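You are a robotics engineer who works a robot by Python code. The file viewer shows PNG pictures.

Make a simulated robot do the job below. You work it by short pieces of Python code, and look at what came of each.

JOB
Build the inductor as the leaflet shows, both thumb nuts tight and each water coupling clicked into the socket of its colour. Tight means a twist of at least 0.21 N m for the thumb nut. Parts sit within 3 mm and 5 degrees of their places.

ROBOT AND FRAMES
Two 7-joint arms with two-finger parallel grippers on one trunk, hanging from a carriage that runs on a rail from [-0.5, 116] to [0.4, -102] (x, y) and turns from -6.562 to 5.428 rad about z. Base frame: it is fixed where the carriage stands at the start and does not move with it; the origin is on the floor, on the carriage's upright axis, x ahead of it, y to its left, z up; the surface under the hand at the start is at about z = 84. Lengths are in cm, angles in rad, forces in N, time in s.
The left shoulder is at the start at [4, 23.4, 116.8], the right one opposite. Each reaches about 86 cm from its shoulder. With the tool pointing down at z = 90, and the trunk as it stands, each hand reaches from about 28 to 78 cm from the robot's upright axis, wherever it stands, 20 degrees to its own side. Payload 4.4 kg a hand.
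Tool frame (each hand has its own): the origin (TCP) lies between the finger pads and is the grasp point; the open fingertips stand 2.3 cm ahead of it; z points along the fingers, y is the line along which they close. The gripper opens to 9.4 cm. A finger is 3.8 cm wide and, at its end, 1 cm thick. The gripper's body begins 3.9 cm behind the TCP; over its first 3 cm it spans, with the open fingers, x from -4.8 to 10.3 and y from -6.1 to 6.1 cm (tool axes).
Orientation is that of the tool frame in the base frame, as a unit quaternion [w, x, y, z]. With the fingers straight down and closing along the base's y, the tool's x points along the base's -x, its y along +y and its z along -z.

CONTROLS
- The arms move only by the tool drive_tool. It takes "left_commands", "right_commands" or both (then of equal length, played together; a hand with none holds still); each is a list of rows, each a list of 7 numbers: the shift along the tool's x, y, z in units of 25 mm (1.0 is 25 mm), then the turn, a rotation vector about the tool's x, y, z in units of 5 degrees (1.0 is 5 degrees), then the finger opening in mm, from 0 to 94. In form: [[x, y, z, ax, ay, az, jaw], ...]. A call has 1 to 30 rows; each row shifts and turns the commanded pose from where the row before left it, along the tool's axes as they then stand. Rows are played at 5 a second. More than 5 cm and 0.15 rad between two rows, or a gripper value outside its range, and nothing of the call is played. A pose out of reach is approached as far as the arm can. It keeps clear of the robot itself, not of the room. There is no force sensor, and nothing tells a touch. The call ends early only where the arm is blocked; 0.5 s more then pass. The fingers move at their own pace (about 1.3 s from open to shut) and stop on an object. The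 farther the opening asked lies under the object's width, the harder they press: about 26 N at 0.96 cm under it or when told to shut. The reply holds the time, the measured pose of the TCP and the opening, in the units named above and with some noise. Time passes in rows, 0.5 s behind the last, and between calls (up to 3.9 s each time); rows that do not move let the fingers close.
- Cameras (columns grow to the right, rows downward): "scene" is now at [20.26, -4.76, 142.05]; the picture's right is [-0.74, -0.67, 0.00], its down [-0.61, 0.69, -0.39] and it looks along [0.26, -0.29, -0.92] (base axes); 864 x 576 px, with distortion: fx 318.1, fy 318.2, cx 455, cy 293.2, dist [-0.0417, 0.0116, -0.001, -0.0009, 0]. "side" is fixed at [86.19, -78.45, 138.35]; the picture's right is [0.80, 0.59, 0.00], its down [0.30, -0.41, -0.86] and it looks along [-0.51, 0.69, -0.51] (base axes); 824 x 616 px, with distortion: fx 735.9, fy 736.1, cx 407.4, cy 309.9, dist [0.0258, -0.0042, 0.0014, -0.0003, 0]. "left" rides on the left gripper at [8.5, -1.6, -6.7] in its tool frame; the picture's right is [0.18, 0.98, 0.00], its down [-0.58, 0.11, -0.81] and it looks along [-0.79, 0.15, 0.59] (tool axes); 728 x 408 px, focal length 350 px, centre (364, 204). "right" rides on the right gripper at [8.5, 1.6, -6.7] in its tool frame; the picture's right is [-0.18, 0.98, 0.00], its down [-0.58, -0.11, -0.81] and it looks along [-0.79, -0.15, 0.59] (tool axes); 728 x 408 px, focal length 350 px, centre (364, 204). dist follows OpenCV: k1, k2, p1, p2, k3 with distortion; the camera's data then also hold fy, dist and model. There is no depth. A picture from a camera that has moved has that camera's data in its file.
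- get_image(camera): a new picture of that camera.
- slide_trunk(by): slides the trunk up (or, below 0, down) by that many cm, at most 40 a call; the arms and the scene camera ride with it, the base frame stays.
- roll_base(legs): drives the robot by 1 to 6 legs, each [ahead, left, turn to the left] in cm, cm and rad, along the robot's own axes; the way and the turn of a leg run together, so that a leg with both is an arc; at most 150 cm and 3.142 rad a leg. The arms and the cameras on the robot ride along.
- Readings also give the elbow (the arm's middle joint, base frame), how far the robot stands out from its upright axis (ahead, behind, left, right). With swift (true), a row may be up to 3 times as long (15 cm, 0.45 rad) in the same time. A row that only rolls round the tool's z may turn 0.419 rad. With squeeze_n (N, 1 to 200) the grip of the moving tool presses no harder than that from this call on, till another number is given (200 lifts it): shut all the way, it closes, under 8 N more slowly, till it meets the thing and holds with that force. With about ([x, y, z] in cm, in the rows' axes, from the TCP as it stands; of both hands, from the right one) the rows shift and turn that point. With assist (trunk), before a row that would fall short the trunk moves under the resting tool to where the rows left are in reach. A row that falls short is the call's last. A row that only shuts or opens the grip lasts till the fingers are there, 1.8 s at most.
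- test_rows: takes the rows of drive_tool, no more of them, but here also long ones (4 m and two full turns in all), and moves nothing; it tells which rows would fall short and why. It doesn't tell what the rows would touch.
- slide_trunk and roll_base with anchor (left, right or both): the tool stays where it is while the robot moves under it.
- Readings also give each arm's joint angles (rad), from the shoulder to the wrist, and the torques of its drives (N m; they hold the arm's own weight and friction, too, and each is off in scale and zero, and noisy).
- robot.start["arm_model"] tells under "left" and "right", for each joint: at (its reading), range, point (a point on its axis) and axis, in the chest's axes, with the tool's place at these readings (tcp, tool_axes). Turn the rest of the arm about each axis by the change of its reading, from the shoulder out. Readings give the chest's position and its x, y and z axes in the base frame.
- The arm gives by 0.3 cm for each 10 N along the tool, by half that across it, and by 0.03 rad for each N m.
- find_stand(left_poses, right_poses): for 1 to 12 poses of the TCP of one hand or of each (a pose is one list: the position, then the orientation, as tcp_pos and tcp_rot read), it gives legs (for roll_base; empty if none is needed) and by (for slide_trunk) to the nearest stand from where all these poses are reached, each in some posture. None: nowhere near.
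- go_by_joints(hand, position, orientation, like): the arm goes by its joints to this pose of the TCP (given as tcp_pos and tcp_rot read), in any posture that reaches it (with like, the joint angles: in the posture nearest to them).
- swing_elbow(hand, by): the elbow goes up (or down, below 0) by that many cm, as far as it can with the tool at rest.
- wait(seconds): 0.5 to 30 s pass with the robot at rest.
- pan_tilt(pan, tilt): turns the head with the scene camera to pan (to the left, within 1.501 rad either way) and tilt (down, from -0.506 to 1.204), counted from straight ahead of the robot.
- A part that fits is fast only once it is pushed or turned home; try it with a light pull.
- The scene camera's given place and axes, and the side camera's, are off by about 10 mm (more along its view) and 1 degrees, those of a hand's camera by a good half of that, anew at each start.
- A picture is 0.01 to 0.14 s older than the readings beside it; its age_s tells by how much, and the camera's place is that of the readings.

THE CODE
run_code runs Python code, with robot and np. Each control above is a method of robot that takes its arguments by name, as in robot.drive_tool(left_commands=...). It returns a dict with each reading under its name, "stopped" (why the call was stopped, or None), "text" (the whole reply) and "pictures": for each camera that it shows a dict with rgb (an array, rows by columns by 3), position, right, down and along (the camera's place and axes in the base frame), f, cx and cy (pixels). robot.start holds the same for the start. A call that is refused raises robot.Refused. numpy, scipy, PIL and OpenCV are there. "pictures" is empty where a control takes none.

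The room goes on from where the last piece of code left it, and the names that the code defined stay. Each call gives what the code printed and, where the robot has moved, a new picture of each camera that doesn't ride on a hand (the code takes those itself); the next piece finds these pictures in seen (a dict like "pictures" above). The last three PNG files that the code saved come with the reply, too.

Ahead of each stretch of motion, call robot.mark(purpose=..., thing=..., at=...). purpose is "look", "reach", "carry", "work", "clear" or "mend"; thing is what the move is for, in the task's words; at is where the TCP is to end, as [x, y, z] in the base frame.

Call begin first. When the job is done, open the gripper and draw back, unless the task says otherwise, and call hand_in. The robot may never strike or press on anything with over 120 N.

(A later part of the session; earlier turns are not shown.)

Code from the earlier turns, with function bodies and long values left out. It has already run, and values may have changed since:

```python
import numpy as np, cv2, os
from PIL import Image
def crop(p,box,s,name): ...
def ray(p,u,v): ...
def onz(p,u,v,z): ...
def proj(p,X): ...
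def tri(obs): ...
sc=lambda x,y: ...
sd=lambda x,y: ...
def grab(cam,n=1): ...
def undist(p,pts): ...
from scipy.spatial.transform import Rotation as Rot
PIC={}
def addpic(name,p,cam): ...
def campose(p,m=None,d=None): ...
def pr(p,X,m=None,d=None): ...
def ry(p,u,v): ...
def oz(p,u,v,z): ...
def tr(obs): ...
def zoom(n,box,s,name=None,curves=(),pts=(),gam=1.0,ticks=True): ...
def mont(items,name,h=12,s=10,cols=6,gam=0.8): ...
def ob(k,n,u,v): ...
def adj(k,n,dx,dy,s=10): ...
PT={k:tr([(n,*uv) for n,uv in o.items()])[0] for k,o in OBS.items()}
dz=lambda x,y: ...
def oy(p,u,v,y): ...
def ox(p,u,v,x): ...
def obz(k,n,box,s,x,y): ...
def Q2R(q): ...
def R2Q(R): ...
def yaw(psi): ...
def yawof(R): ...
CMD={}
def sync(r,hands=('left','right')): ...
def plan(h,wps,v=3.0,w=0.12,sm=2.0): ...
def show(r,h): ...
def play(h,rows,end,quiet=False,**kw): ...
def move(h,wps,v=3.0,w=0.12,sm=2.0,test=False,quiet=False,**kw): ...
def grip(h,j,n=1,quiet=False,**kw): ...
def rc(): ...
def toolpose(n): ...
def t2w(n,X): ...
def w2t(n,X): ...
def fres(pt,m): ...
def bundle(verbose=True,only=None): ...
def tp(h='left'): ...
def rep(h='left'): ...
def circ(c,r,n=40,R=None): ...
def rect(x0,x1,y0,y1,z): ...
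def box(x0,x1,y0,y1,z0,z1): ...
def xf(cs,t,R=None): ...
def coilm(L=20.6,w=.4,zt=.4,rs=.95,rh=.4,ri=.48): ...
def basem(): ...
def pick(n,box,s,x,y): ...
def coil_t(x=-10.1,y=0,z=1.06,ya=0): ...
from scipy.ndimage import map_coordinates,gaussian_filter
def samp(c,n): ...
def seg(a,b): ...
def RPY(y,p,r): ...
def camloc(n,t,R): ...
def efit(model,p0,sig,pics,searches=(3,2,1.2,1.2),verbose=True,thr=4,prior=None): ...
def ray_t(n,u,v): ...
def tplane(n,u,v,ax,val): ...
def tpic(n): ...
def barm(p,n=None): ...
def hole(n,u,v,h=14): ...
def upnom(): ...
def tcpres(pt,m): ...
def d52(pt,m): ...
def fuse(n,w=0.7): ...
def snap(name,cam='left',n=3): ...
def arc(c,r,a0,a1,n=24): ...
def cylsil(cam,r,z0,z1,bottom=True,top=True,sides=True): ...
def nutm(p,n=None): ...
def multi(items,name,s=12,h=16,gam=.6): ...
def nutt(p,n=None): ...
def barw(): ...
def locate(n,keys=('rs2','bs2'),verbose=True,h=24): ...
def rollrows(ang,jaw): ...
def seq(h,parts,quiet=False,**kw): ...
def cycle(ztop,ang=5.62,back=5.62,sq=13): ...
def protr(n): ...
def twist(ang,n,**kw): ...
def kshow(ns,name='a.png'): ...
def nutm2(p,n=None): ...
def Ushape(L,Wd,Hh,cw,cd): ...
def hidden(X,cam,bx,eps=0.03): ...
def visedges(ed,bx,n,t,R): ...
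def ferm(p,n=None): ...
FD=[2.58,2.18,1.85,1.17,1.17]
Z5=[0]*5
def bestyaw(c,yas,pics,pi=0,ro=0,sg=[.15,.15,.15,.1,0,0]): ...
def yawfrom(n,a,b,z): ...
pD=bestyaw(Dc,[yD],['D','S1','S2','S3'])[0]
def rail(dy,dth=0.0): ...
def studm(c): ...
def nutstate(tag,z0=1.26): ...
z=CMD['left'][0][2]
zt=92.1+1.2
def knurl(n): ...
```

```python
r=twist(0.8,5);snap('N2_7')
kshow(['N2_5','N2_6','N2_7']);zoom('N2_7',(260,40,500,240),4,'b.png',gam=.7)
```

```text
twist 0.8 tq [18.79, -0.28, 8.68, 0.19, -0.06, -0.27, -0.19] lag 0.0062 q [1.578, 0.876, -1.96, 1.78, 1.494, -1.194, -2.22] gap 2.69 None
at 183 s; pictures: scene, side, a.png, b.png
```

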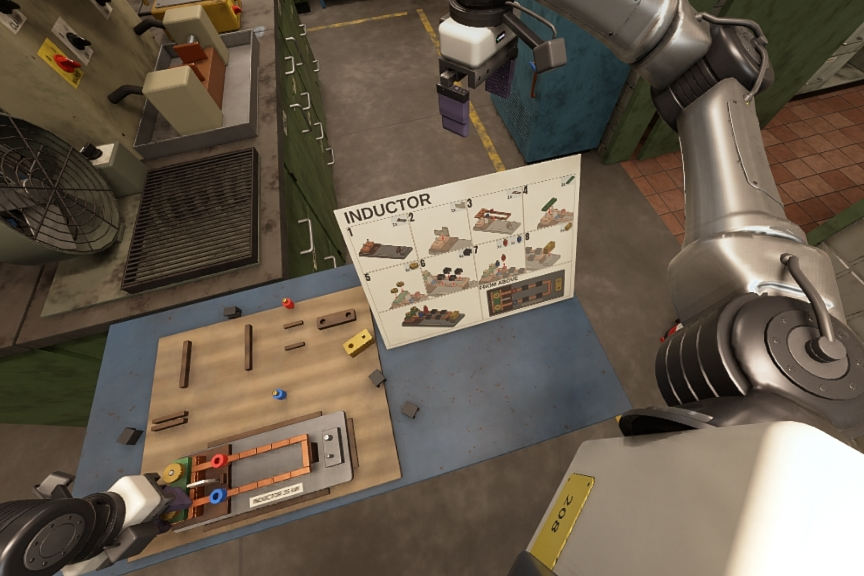

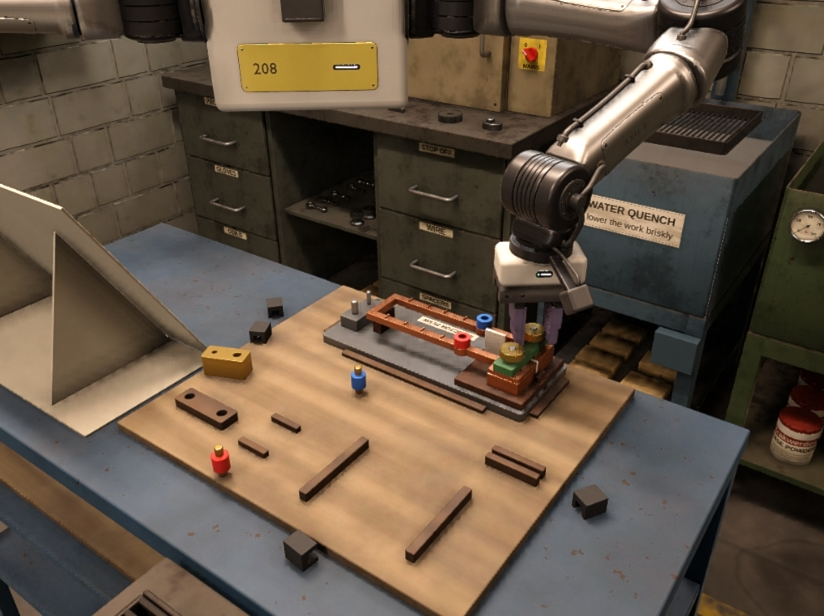

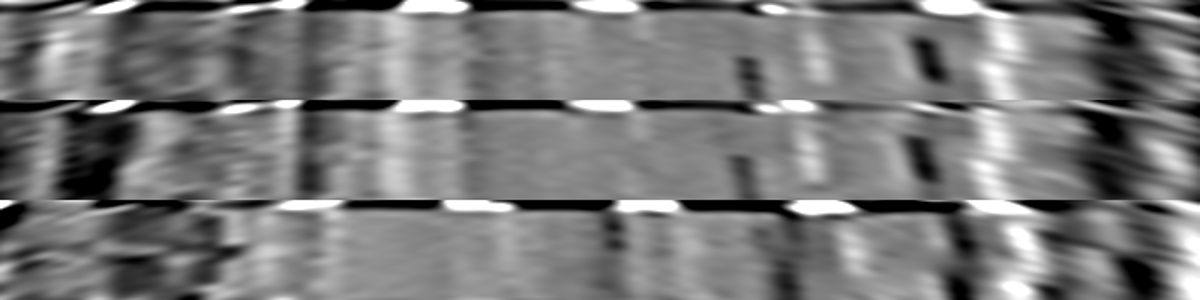

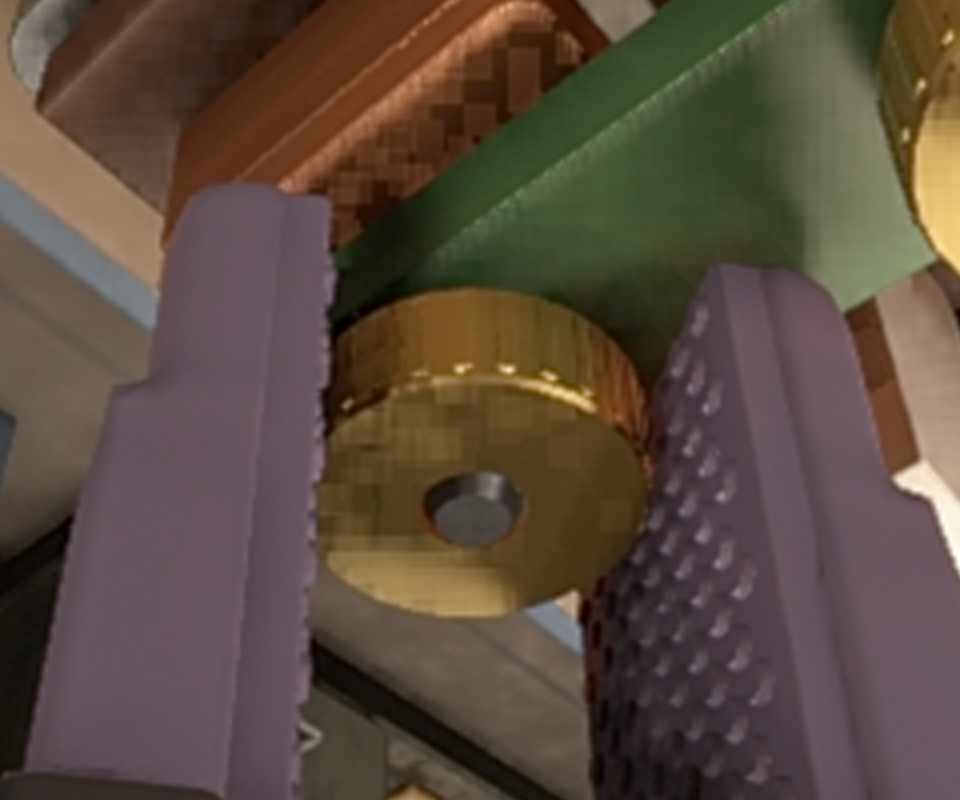

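```python
ns=['N2_7']
for i,a in enumerate((0.3,0.08,0.06)):
    r=twist(a,3);snap(f'N2_{8+i}');ns.append(f'N2_{8+i}')
kshow(ns)
```

```text
twist 0.3 tq [16.47, -0.39, 7.79, -0.17, 0.07, 0.07, -0.3] lag 0.0047 q [1.574, 0.876, -1.955, 1.78, 1.491, -1.199, -2.519] gap 2.63 None
twist 0.08 tq [16.26, -0.54, 6.68, -1.11, -0.17, -0.15, -0.41] lag 0.0114 q [1.573, 0.876, -1.951, 1.778, 1.491, -1.199, -2.595] gap 2.66 None
twist 0.06 tq [16.51, -1.2, 6.98, -0.75, -0.23, -0.04, -0.26] lag 0.0086 q [1.571, 0.876, -1.951, 1.778, 1.489, -1.199, -2.656] gap 2.69 None
at 186 s; pictures: scene, side, a.png
```

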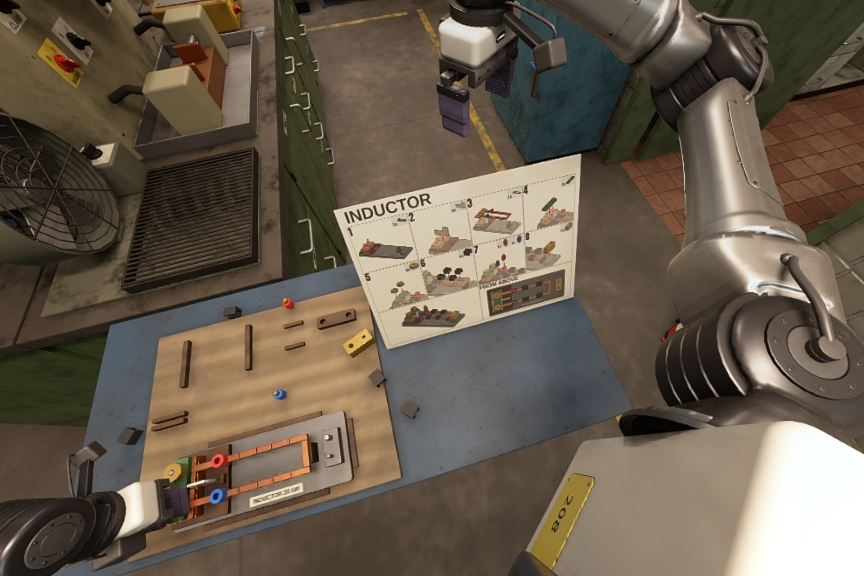

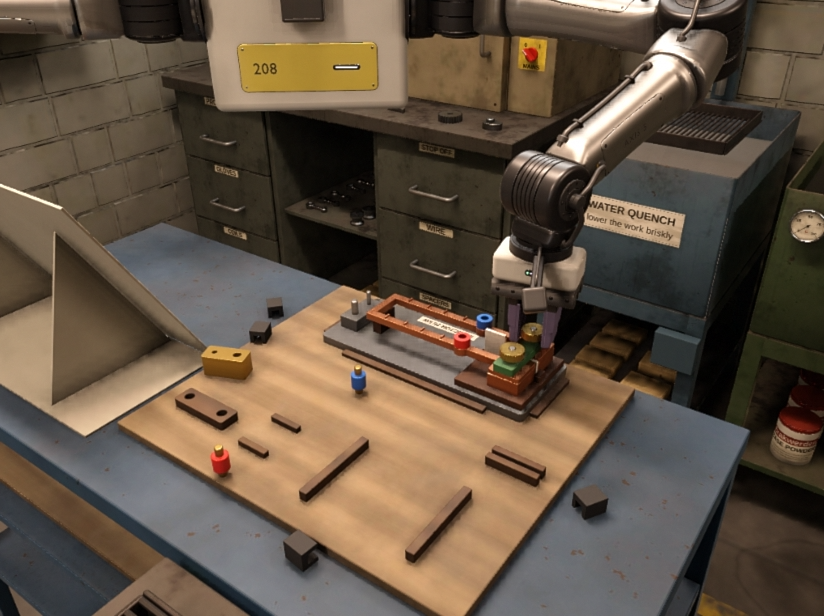

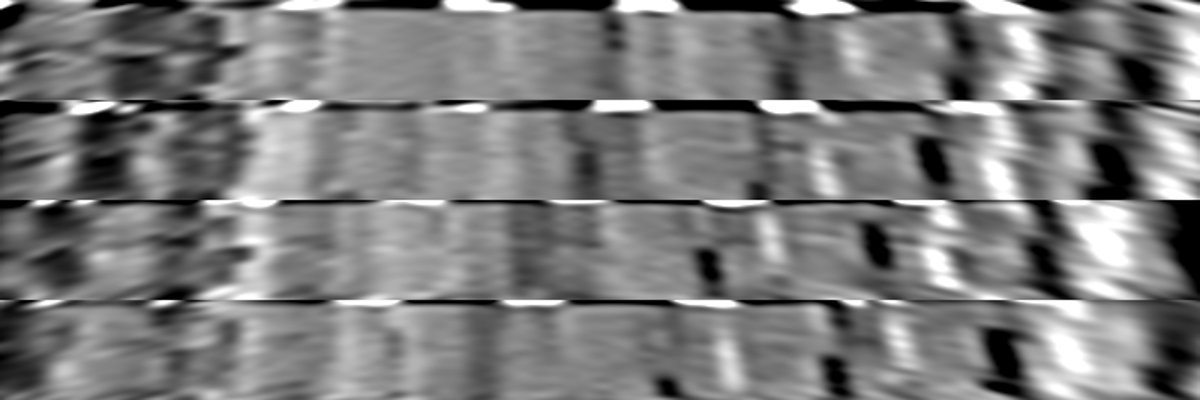

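```python
for nm,yy,qs in(('red',-14.95,[(343,275),(455,320),(553,360),(676,401)]),('blue',-9.75,[(485,178),(596,216),(694,250),(812,288)])):
    print(nm,[oy('D',330+a/6,270+b/6,yy).round(2).tolist() for a,b in qs])
CC=(PT['rs2']+PT['bs2'])/2
def coilw(p,n=None,ridges=True):
    x,y,z,ya,pi,w,r1,r2,r3,r4,rt,rh,L=p;R=RPY(ya,pi,0);cs=[]
    for s in(-1,1):
        yy=2.6*s
        cs+=[seg((-L+1.2,yy-w,0),(-1.2,yy-w,0)),seg((-L+1.2,yy+w,0),(-1.2,yy+w,0))]
        if ridges:
            for rr in(r1,r2,r3,r4):cs+=[seg((rr-rt/2,yy-.4,rh),(rr-rt/2,yy+.4,rh)),seg((rr+rt/2,yy-.4,rh),(rr+rt/2,yy+.4,rh))]
    cs.append(seg((-L,-2.9,0),(-L,2.9,0)))
    return xf(cs,(x,y,z),R)
pc=np.array([CC[0],CC[1],90.1,0.005,0,.5,-2.75,-5.75,-8.3,-11.3,.2,.15,14.2])
zoom('L17',(0,0,240,200),6,'a.png',curves=coilw(pc),gam=.8);zoom('D26',(360,285,500,360),10,'b.png',curves=coilw(pc),gam=.8);zoom('L25',(480,120,728,280),6,'c.png',curves=coilw(pc),gam=.8)
```

```text
red [[35.67, -14.95, 90.3], [38.61, -14.95, 90.22], [41.12, -14.95, 90.13], [44.16, -14.95, 90.25]]
blue [[35.64, -9.75, 90.24], [38.61, -9.75, 90.27], [41.16, -9.75, 90.27], [44.14, -9.75, 90.36]]
at 186 s; pictures: a.png, b.png, c.png
```

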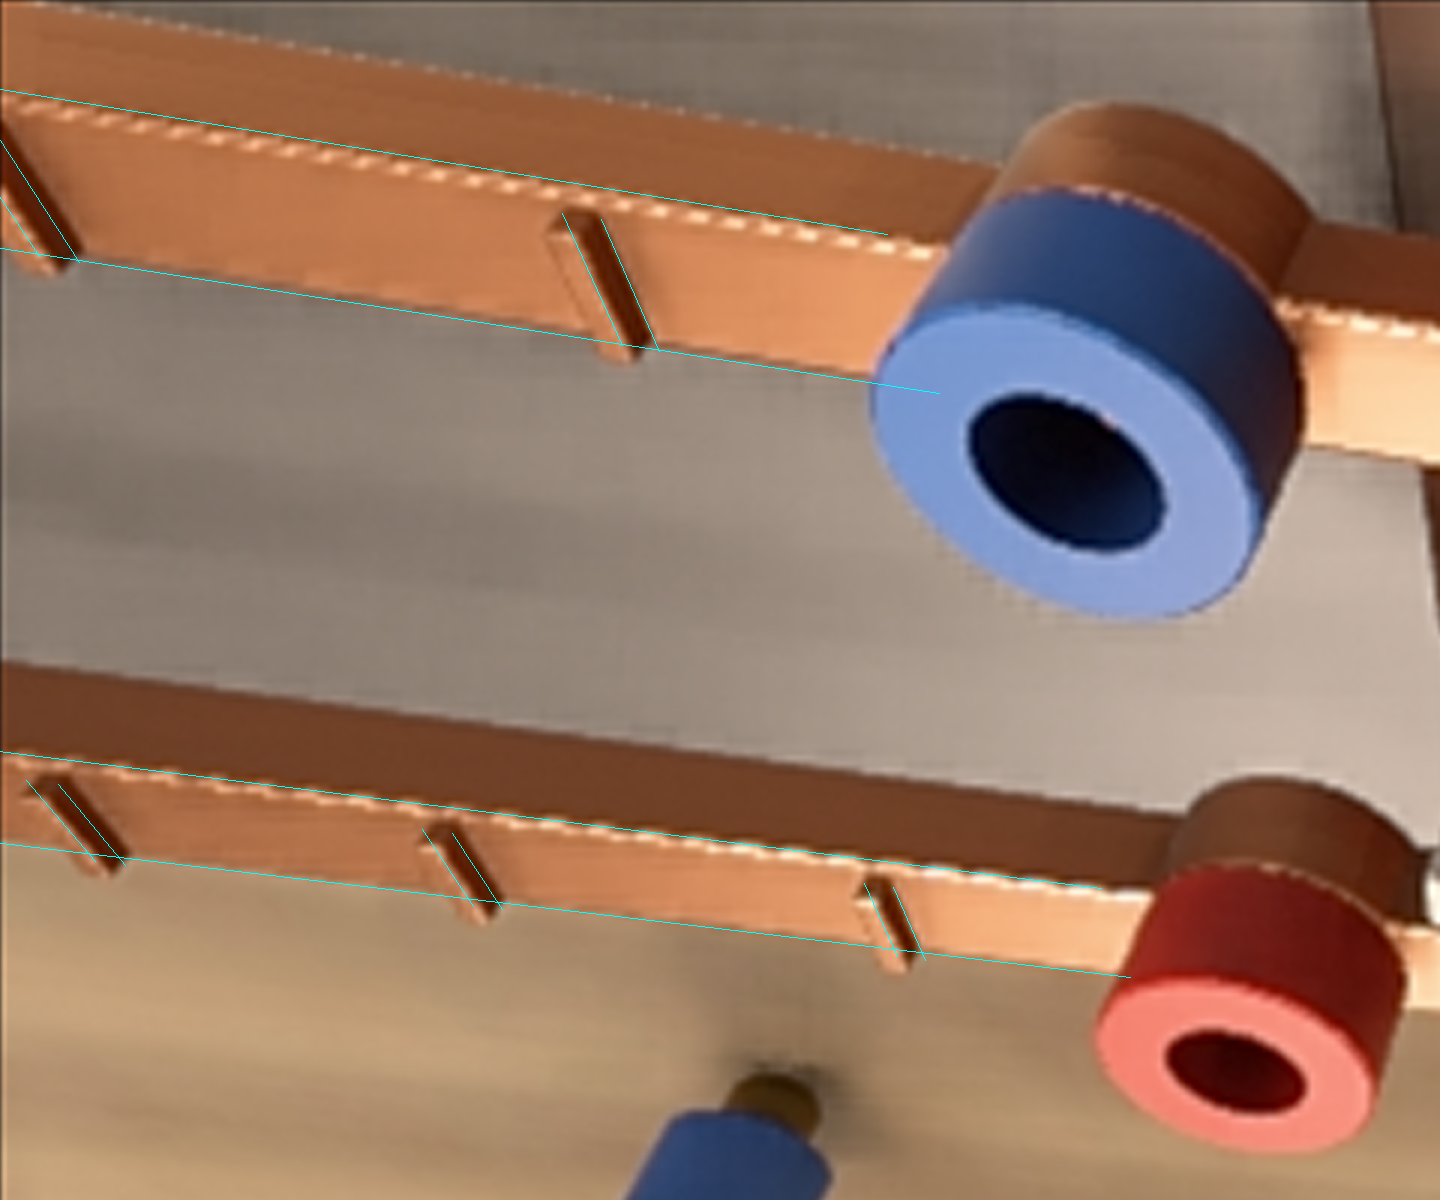

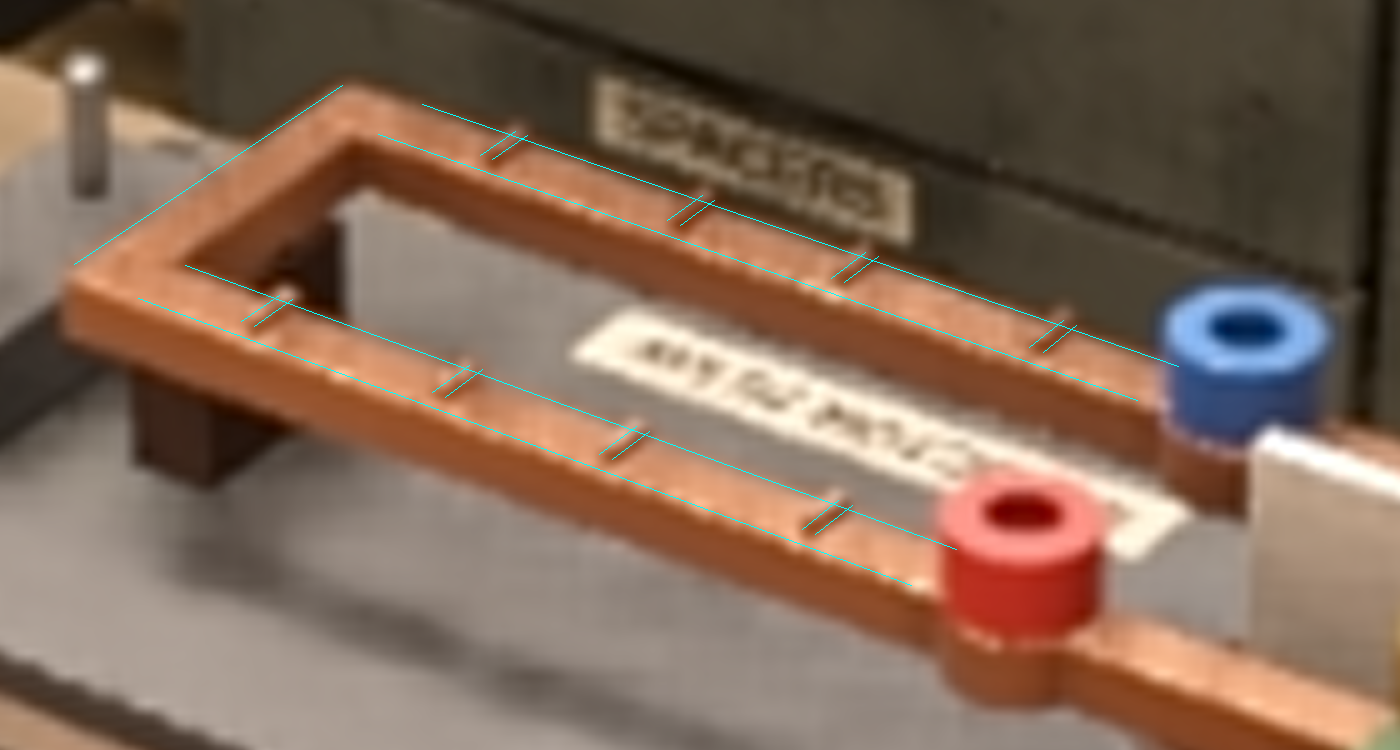

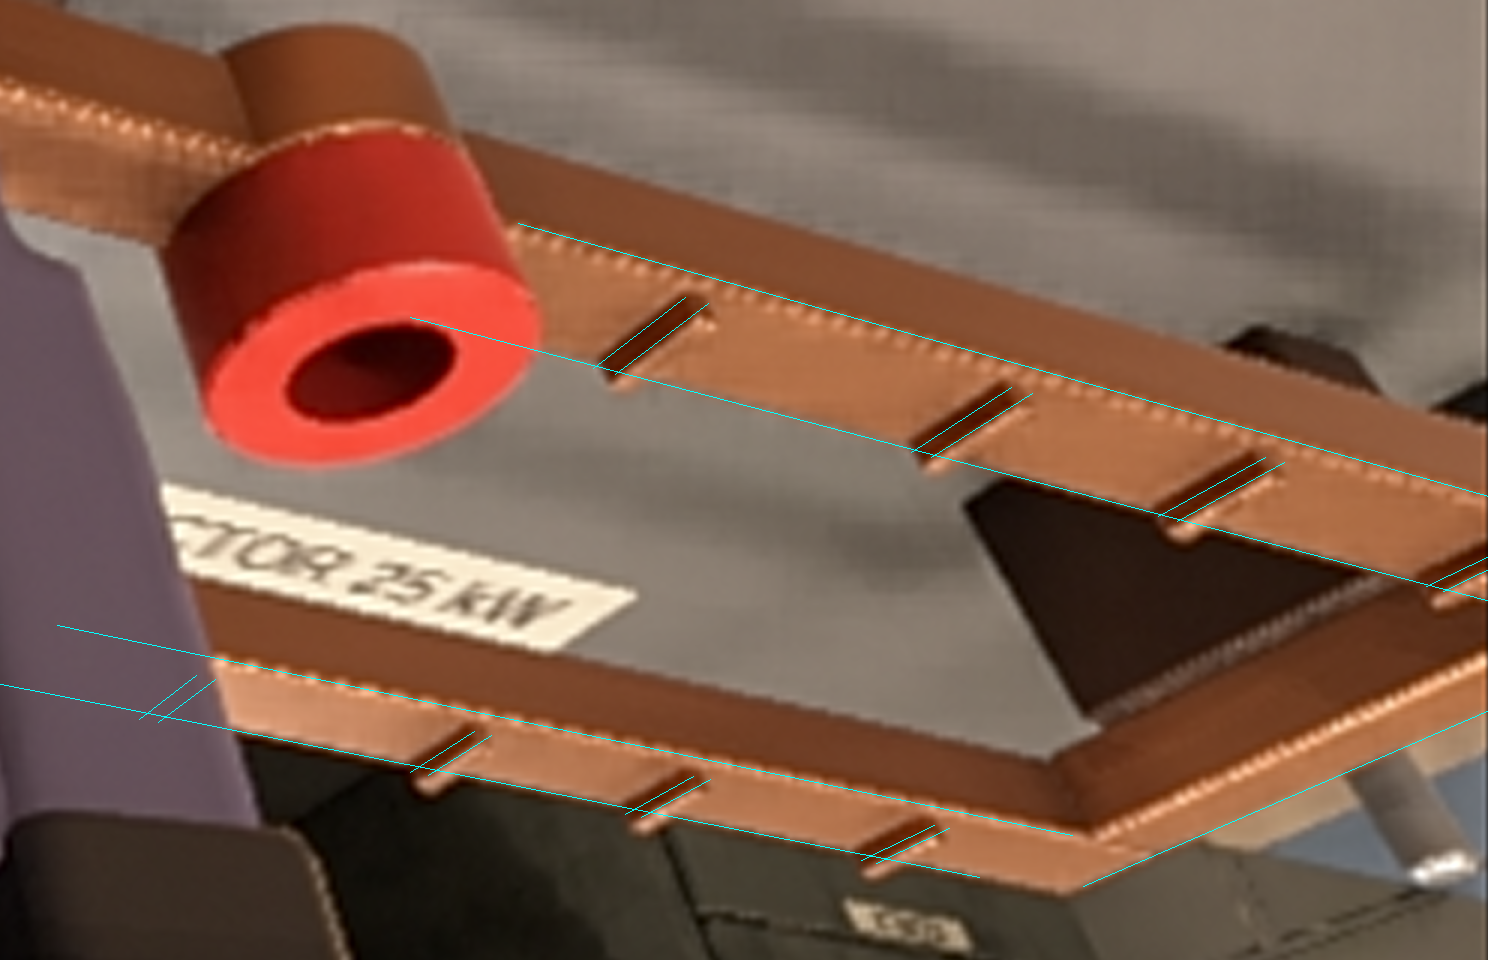

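```python
pc=efit(coilw,[CC[0],CC[1],90.15,0.005,0,.48,-2.76,-5.76,-8.28,-11.28,.15,.25,14.2],[0,.05,.05,.005,.003,.03,.03,.03,.03,.03,.02,.03,.1],['D26','L17','L25'],searches=(1.2,1.0))
RC_=RPY(pc[3],pc[4],0)
SEAT={k:pc[:3]+RC_.apply([xx,yy,0.68]) for k,xx,yy in(('rf',(pc[8]+pc[9])/2,-2.6),('rn',(pc[6]+pc[7])/2,-2.6),('bf',(pc[8]+pc[9])/2,2.6),('bn',(pc[6]+pc[7])/2,2.6))};print(SEAT)
OFF=np.array([0.08,-0.14,-0.05])
pD=efit(ferm,pD,[.15,.15,.15,.1,0,0]+Z5,['D','S1','S2','S26'],searches=(1.5,1.2),thr=2.5)
robot.mark(purpose="clear",thing="second thumb nut",at=[53.5,-9.7,97])
r=grip('left',36)
c0=CMD['left'][0].copy();Rg=yaw(pD[3]+np.pi);pg=pD[:3]+[0,0,1.0]
robot.mark(purpose="reach",thing="black U block 1",at=pg.round(1).tolist())
wps=[(c0+[0,0,3.2],None,None,1.5),((45,-11,97.5),None,None),(pg+[4,0.5,8]-OFF,Rg,None),(pg+[0,0,5]-OFF,None,None,2.2),(pg+[0,0,2.2]-OFF,None,None,1.3)]
r=move('left',wps,w=0.14)
snap('L30');snap('D30','side',6)
zoom('L30',(260,20,520,240),5,'a.png',curves=ferm(pD,'L30'),gam=.6);zoom('D30',(470,305,570,405),9,'b.png',gam=.7)
```

```text
fit [46.894, -12.316, 90.088, 0.005, 0.0, 0.48, -2.814, -5.764, -8.287, -11.294, 0.16, 0.286, 14.209] n 700 med px 0.24
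{'rf': array([ 37.11685145, -14.96649733,  90.77113131]), 'rn': array([ 42.61790564, -14.93825346,  90.76911392]), 'bf': array([37.09015363, -9.76656586, 90.77113131]), 'bn': array([42.59120782, -9.738322  , 90.76911392])}
fit [15.241, -15.263, 85.712, -0.7, 0.0, 0.0, 2.58, 2.18, 1.85, 1.17, 1.17] n 273 med px 0.25
t=186.7 stop=None tcp=[53.56 -9.81 93.44] yaw=1.7934 err=[ 0.07 -0.25  0.14] rerr=[0.0012 0.0016 0.0002] gap=3.6 q=[1.571, 0.876, -1.951, 1.78, 1.489, -1.199, -2.667] tq=[17.9, -0.76, 7.79, -0.15, -0.07, -0.07, -0.05] elbow=[58.38, 20.22, 121.61] chest=[-0.02, 12.94, 122.74]
t=191.2 stop=None tcp=[ 15.15 -15.22  88.95] yaw=2.4374 err=[-0.01 -0.1  -0.01] rerr=[ 0.0005 -0.0044 -0.0044] gap=3.6 q=[1.356, 0.112, -1.915, 1.977, 1.22, -1.333, -0.997] tq=[16.67, -1.27, 6.71, 2.58, -0.02, -0.02, 0.01] elbow=[44.3, -3.62, 114.07] chest=[-0.14, 13.04, 122.86]
at 191 s; pictures: scene, side, a.png, b.png
```

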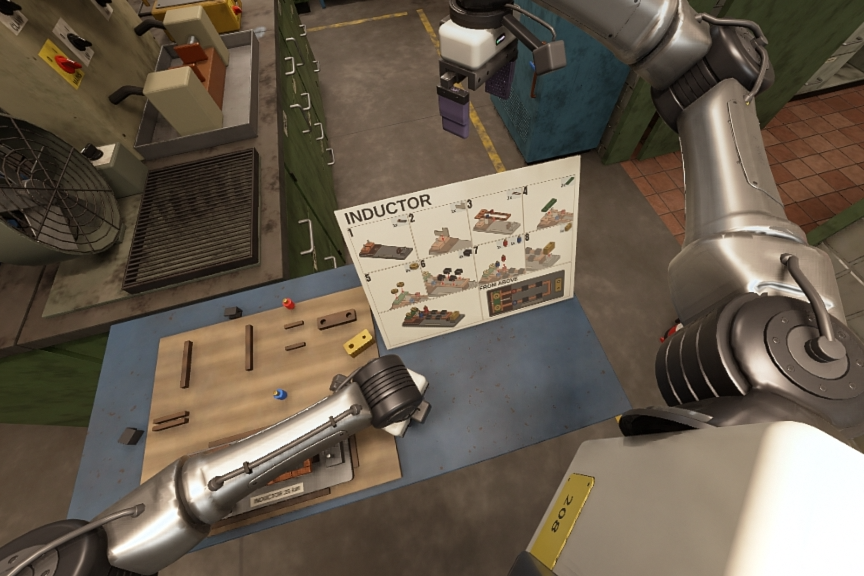

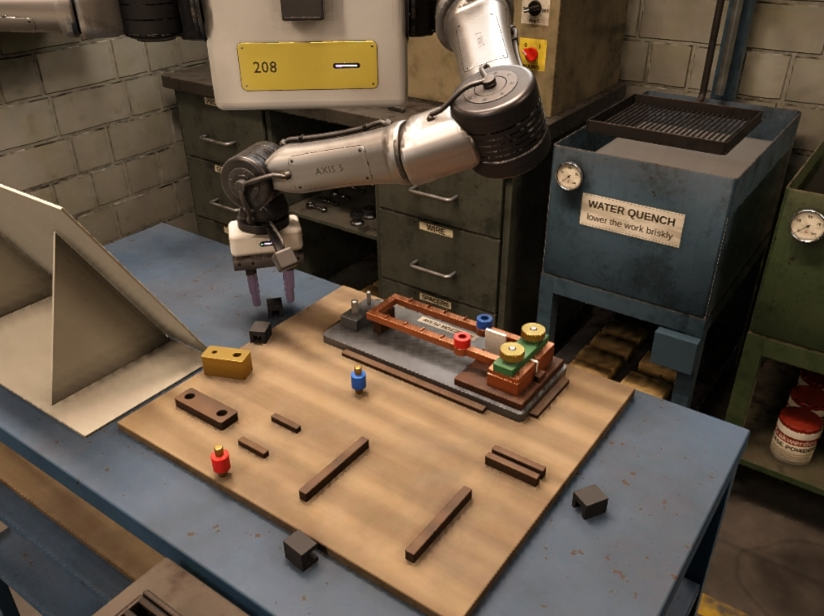

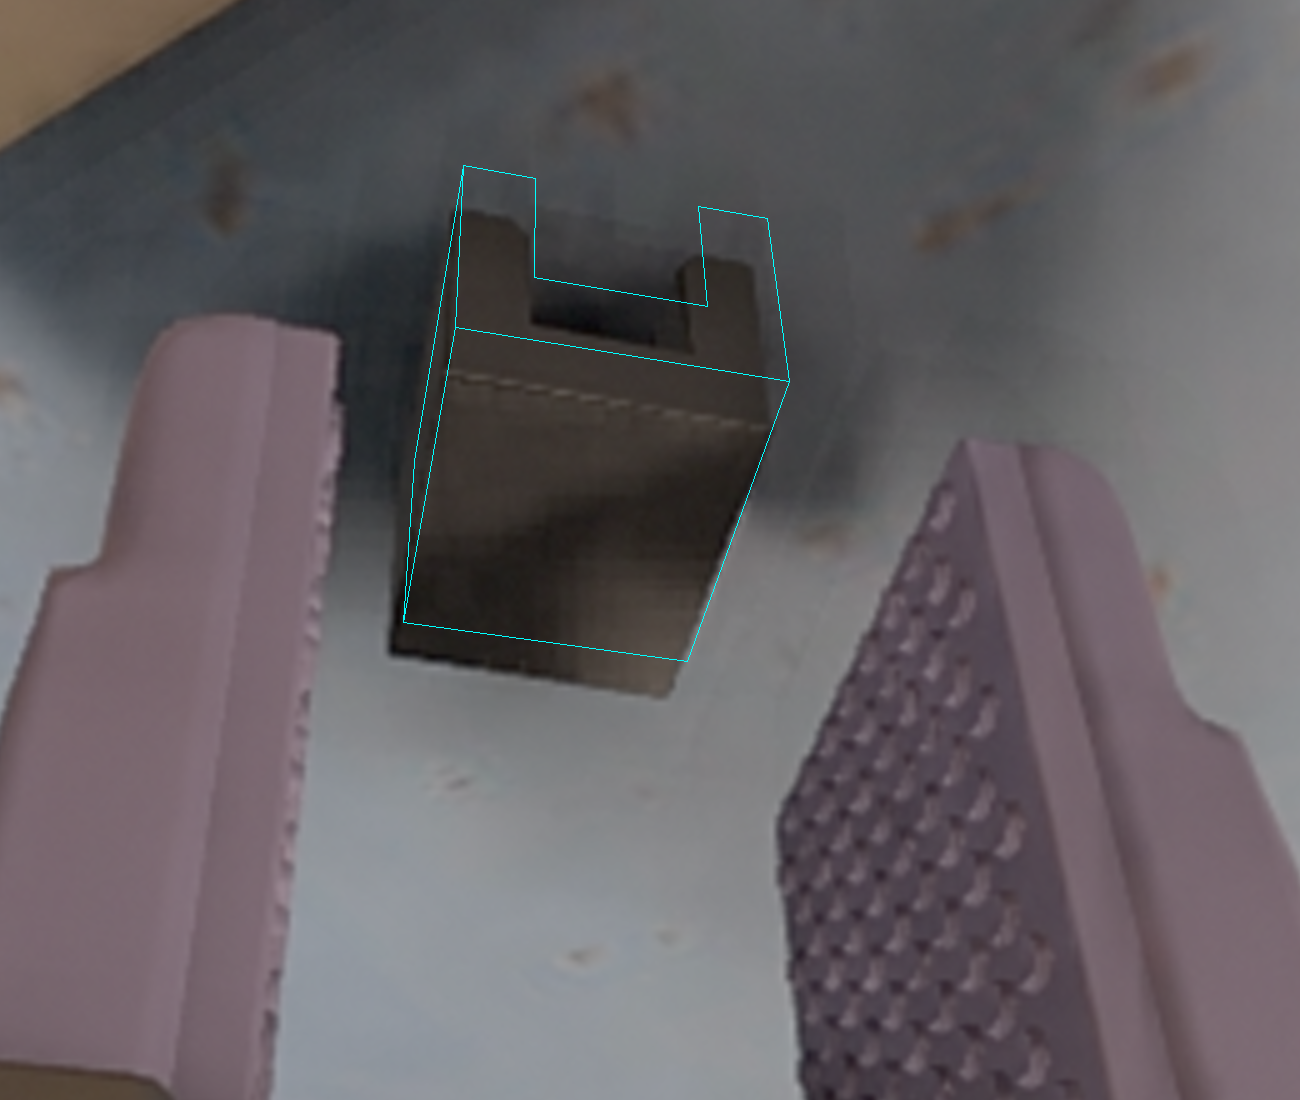

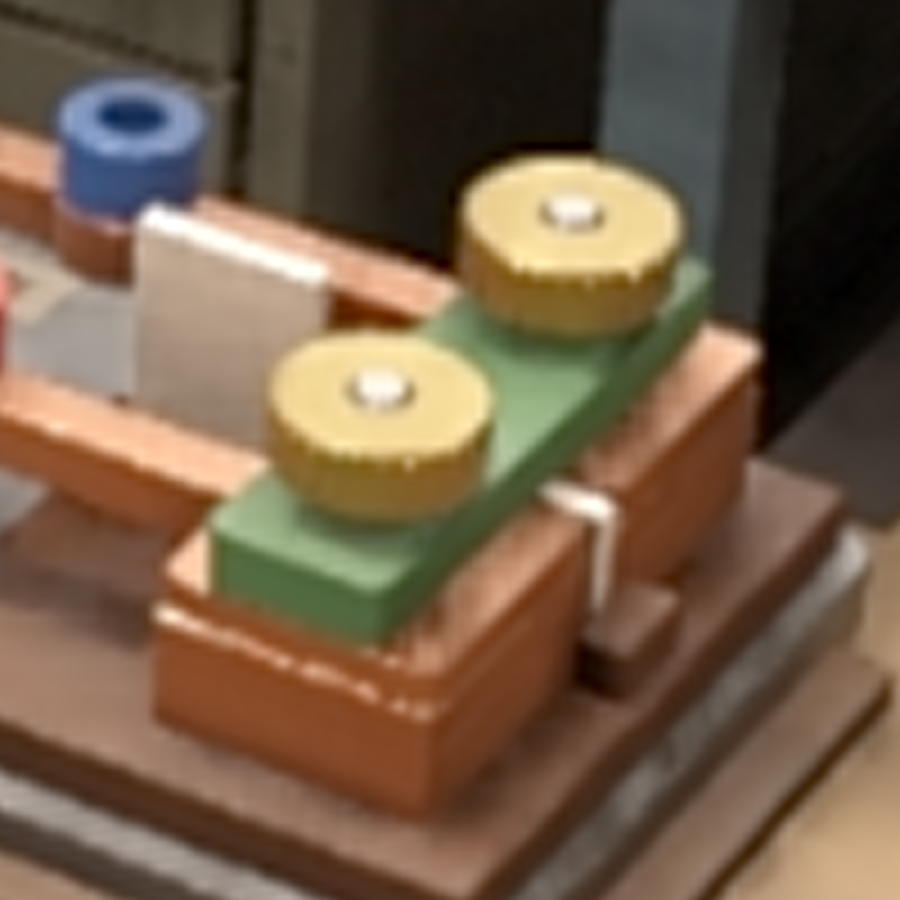

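```python
def ferfit(n,x0,y0,z0,ya=0,wide=True,dims=None,sg=None):
    t=tpic(n);return efit(ferm,[x0,y0,z0,ya,0,np.pi,*FD],(sg or [.3,.3,.3,.05,.003,.003])+(dims or Z5),[t],searches=((6,4,2,1.2) if wide else (3,2,1.2)),thr=2)
print(w2t('L30',pD[:3]))
q=ferfit('L30',-0.35,-0.05,3.25)
q2=ferfit('L30',*q[:3],q[3],False,dims=[0.01,.05,.05,.05,.05])
out=Image.new('RGB',(1500,750));out.paste(zoom('L30t',(320,45,440,175),5.7,curves=ferm(q,'L30t'),gam=.5),(0,0));out.paste(zoom('D',(258,290,292,325),11,curves=ferm(pD,'D'),gam=.5),(700,0));out.paste(zoom('D30',(258,290,292,325),11,curves=ferm(pD,'D'),gam=.5),(1100,0));out.save('a.png')
print(t2w('L30',q[:3]),PIC['L30']['tcp'],toolpose('L30')[1])
```

```text
[ 0.08433734 -0.05207976  3.24323062]
fit [-0.195, -0.103, 3.122, 0.024, -0.002, 3.148, 2.58, 2.18, 1.85, 1.17, 1.17] n 296 med px 0.25
fit [-0.147, -0.109, 3.084, 0.026, -0.01, 3.147, 2.581, 2.169, 1.841, 1.122, 1.209] n 309 med px 0.19
[ 15.06058959 -15.04362861  85.83188537] [ 15.15 -15.22  88.95] [ 15.13299857 -15.24941388  88.9544644 ]
at 191 s; pictures: a.png
```

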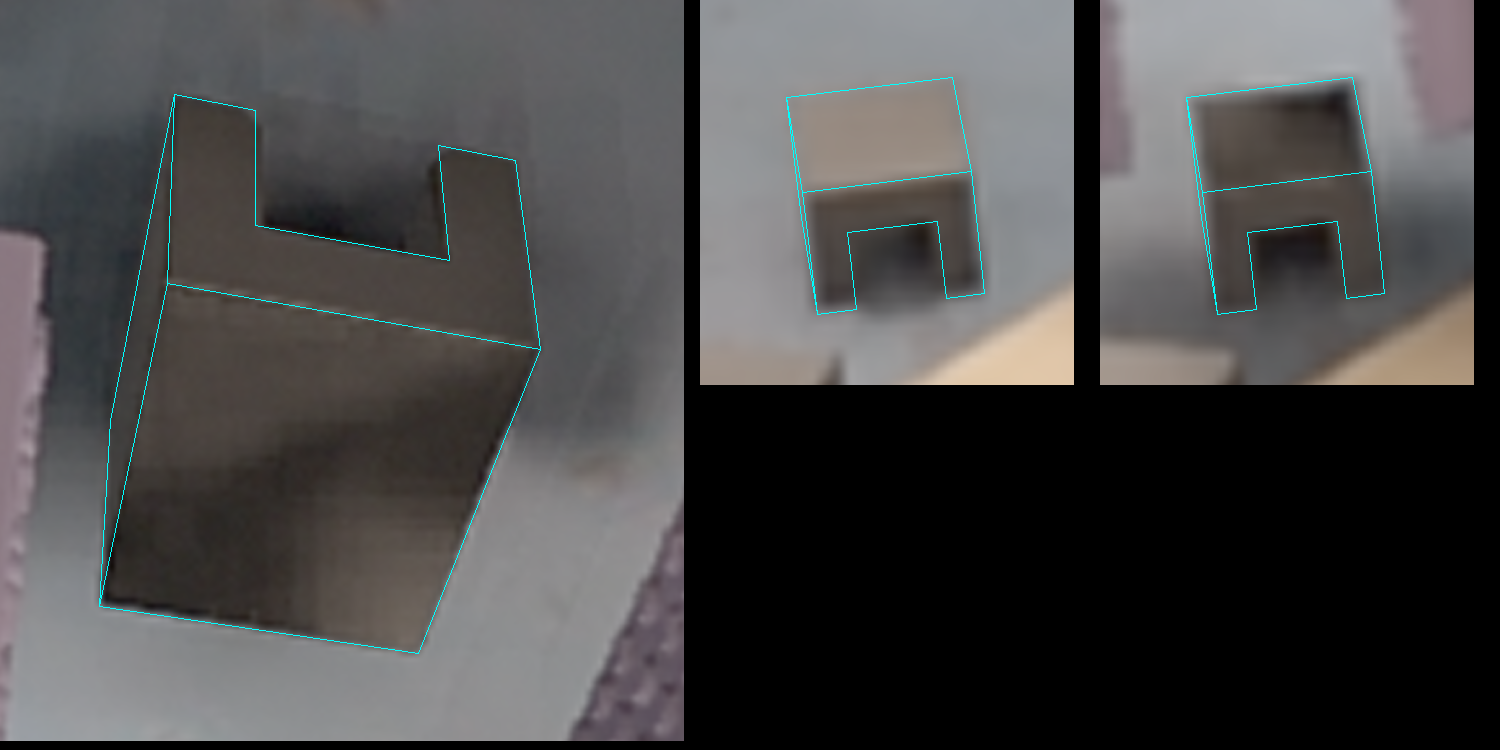

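```python
FD=[2.59,2.18,1.85,1.13,1.2]
def descend_grip(dt,dya,jaw,v=1.0):
    c0=CMD['left'][0].copy();Rc=CMD['left'][1]
    rows,end=plan('left',[(c0+Rc.apply([dt[0],dt[1],dt[2]*0.45]),Rc*Rot.from_euler('z',dya),None,v),(c0+Rc.apply(dt),None,None,v)],sm=1.2)
    rows+=[[0,0,0,0,0,0,jaw],[0,0,0,0,0,0,0]];end[2]=0
    return play('left',rows,end)
r=descend_grip([-0.18,-0.10,2.1],0.024,36)
snap('L31');q=ferfit('L31',0,0,1.0)
robot.mark(purpose="carry",thing="black U block 1",at=(SEAT['rf']+[0,0,1.0]).round(1).tolist())
Rp=yaw(np.pi+0.005)*Rot.from_euler('z',-q[3]);tg=SEAT['rf']+[0,0,1.85]-Rp.apply(q[:3])-OFF
c0=CMD['left'][0].copy()
r=move('left',[(c0+[0,0,4],None,None,1.8),((21,-15,95.5),yaw(2.75),None),(tg+[-1.5,0,2],Rp,None),(tg+[0,0,0.9],None,None,1.5),(tg,None,None,1.0)],w=0.14)
snap('L32');snap('D32','side',6);q=ferfit('L32',*q[:3],q[3],False)
zoom('L32',(220,0,520,260),5,'a.png',curves=coilw(pc)+[t2w('L32',c) for c in ferm(q,'L32t')],gam=.6)
zoom('D32',(365,270,445,345),12,'b.png',curves=coilw(pc)+[t2w('L32',c) for c in ferm(q)],gam=.6)
```

```text
t=193.0 stop=None tcp=[ 15.28 -15.09  86.81] yaw=2.4177 err=[ 0.19 -0.16 -0.05] rerr=[ 0.0023 -0.0052 -0.0001] gap=2.17 q=[1.323, 0.11, -1.946, 1.951, 1.182, -1.311, -1.018] tq=[17.35, -0.95, 8.05, 2.91, 0.06, -0.12, 0.05] elbow=[44.07, -3.45, 112.91] chest=[-0.14, 13.03, 122.86]
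fit [-0.094, 0.023, 1.03, 0.007, -0.003, 3.141, 2.59, 2.18, 1.85, 1.13, 1.2] n 248 med px 0.24
t=196.1 stop=None tcp=[ 37.27 -14.96  93.73] yaw=-3.1296 err=[ 0.14 -0.16  0.03] rerr=[-0.004  -0.002  -0.0004] gap=2.16 q=[1.459, 0.609, -1.815, 1.957, 1.36, -1.321, -0.838] tq=[18.91, -0.54, 7.83, 0.99, -0.05, -0.09, 0.07] elbow=[55.37, 10.67, 118.62] chest=[-0.14, 12.98, 122.95]
fit [-0.096, 0.016, 1.028, 0.006, 0.001, 3.143, 2.59, 2.18, 1.85, 1.13, 1.2] n 239 med px 0.29
at 196 s; pictures: scene, side, a.png, b.png
```

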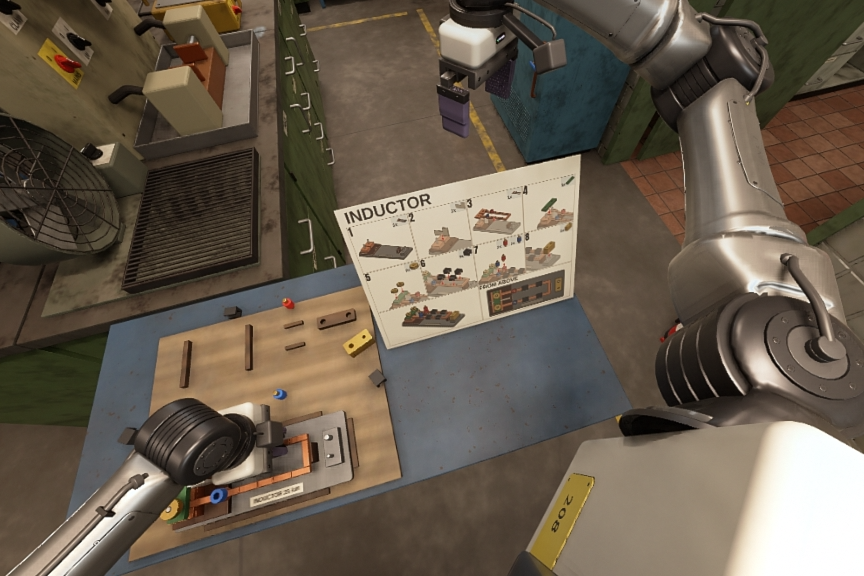

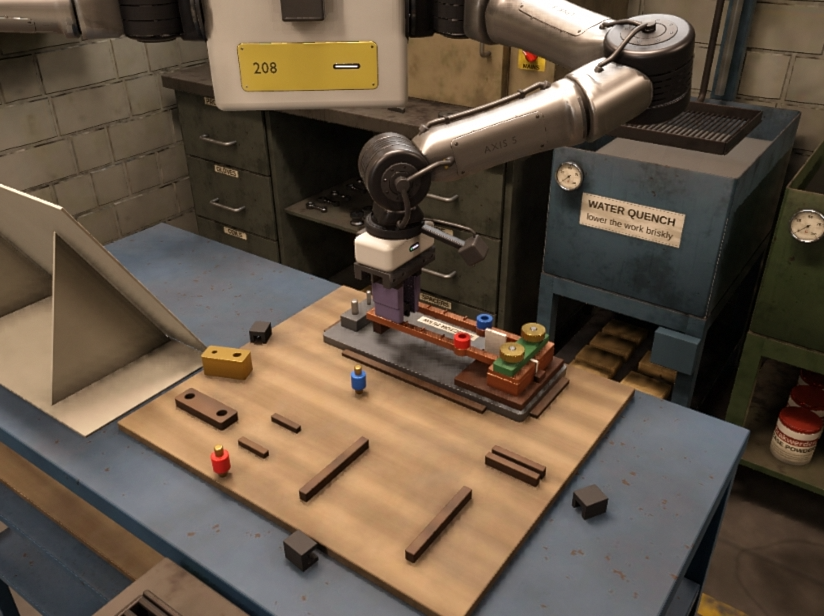

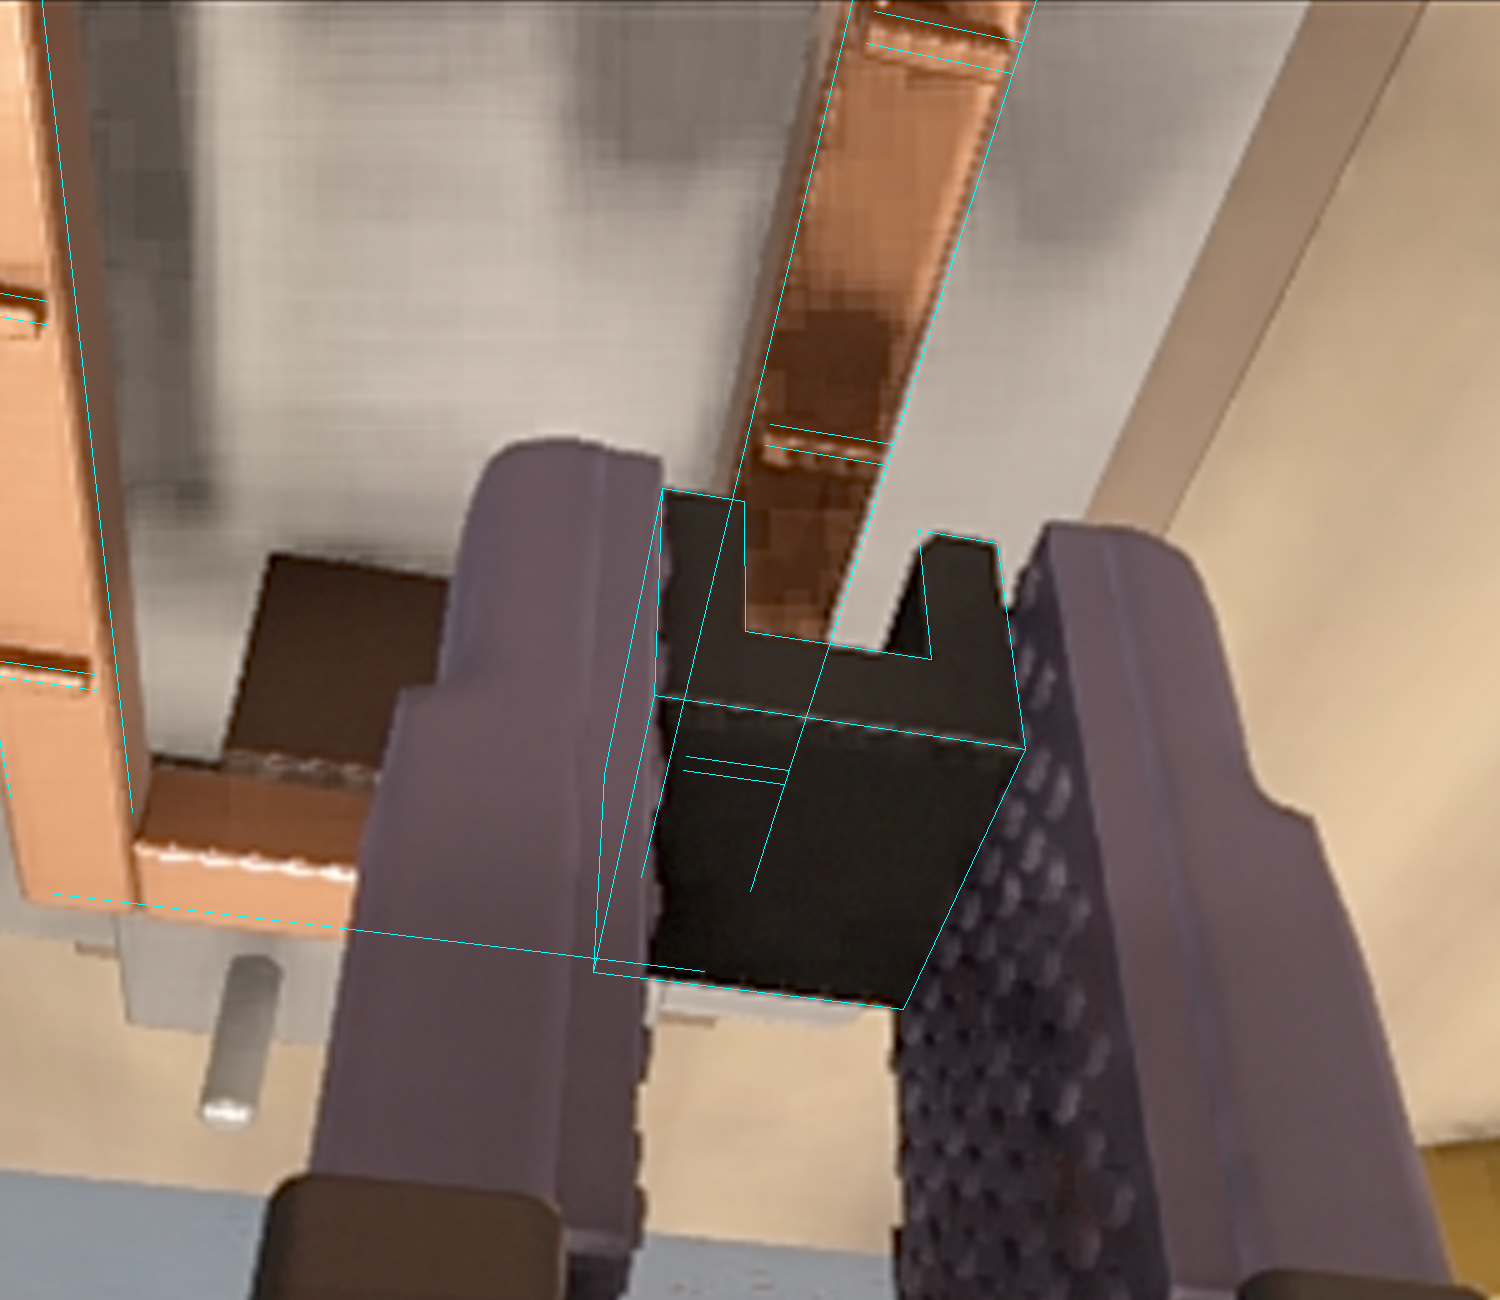

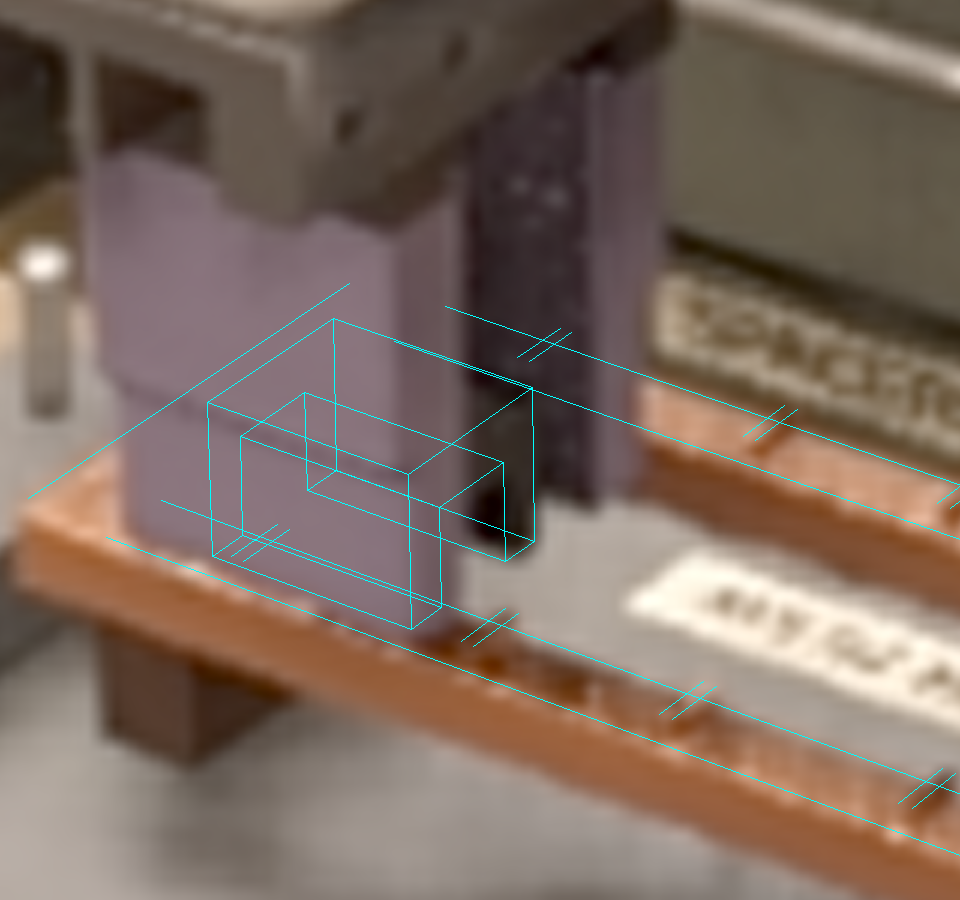

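```python
cen=t2w('L32',q[:3]+[0,0,1.2])+[0.09,-0.04,0];d=SEAT['rf']-[0,0,0.66]-cen;print(cen,d)
c0=CMD['left'][0].copy()
r=move('left',[(c0+[d[0],d[1],-0.45],None,None,0.5),(c0+d+[0,0,-0.08],None,None,0.5)],sm=1)
snap('L33');snap('D33','side',6);q=ferfit('L33',*q[:3],q[3],False);print(t2w('L33',q[:3]))
zoom('L33',(220,0,520,260),4,'a.png',curves=coilw(pc),gam=.6)
zoom('D33',(365,280,445,355),10,'b.png',gam=.6)
```

```text
[ 37.24105314 -15.05489975  91.50882071] [-0.12420169  0.08840242 -1.3976894 ]
t=197.6 stop=None tcp=[ 37.14 -14.93  92.1 ] yaw=-3.1296 err=[ 0.13 -0.22 -0.12] rerr=[-0.004  -0.002  -0.0004] gap=2.16 q=[1.433, 0.604, -1.826, 1.944, 1.332, -1.304, -0.838] tq=[18.41, 0.68, 8.15, 1.26, 0.1, -0.13, 0.05] elbow=[55.29, 10.79, 117.98] chest=[-0.13, 12.98, 122.95]
fit [-0.089, 0.019, 1.02, 0.007, 0.001, 3.144, 2.59, 2.18, 1.85, 1.13, 1.2] n 238 med px 0.24
[ 37.05509288 -14.96062379  91.08803733]
at 198 s; pictures: scene, side, a.png, b.png
```

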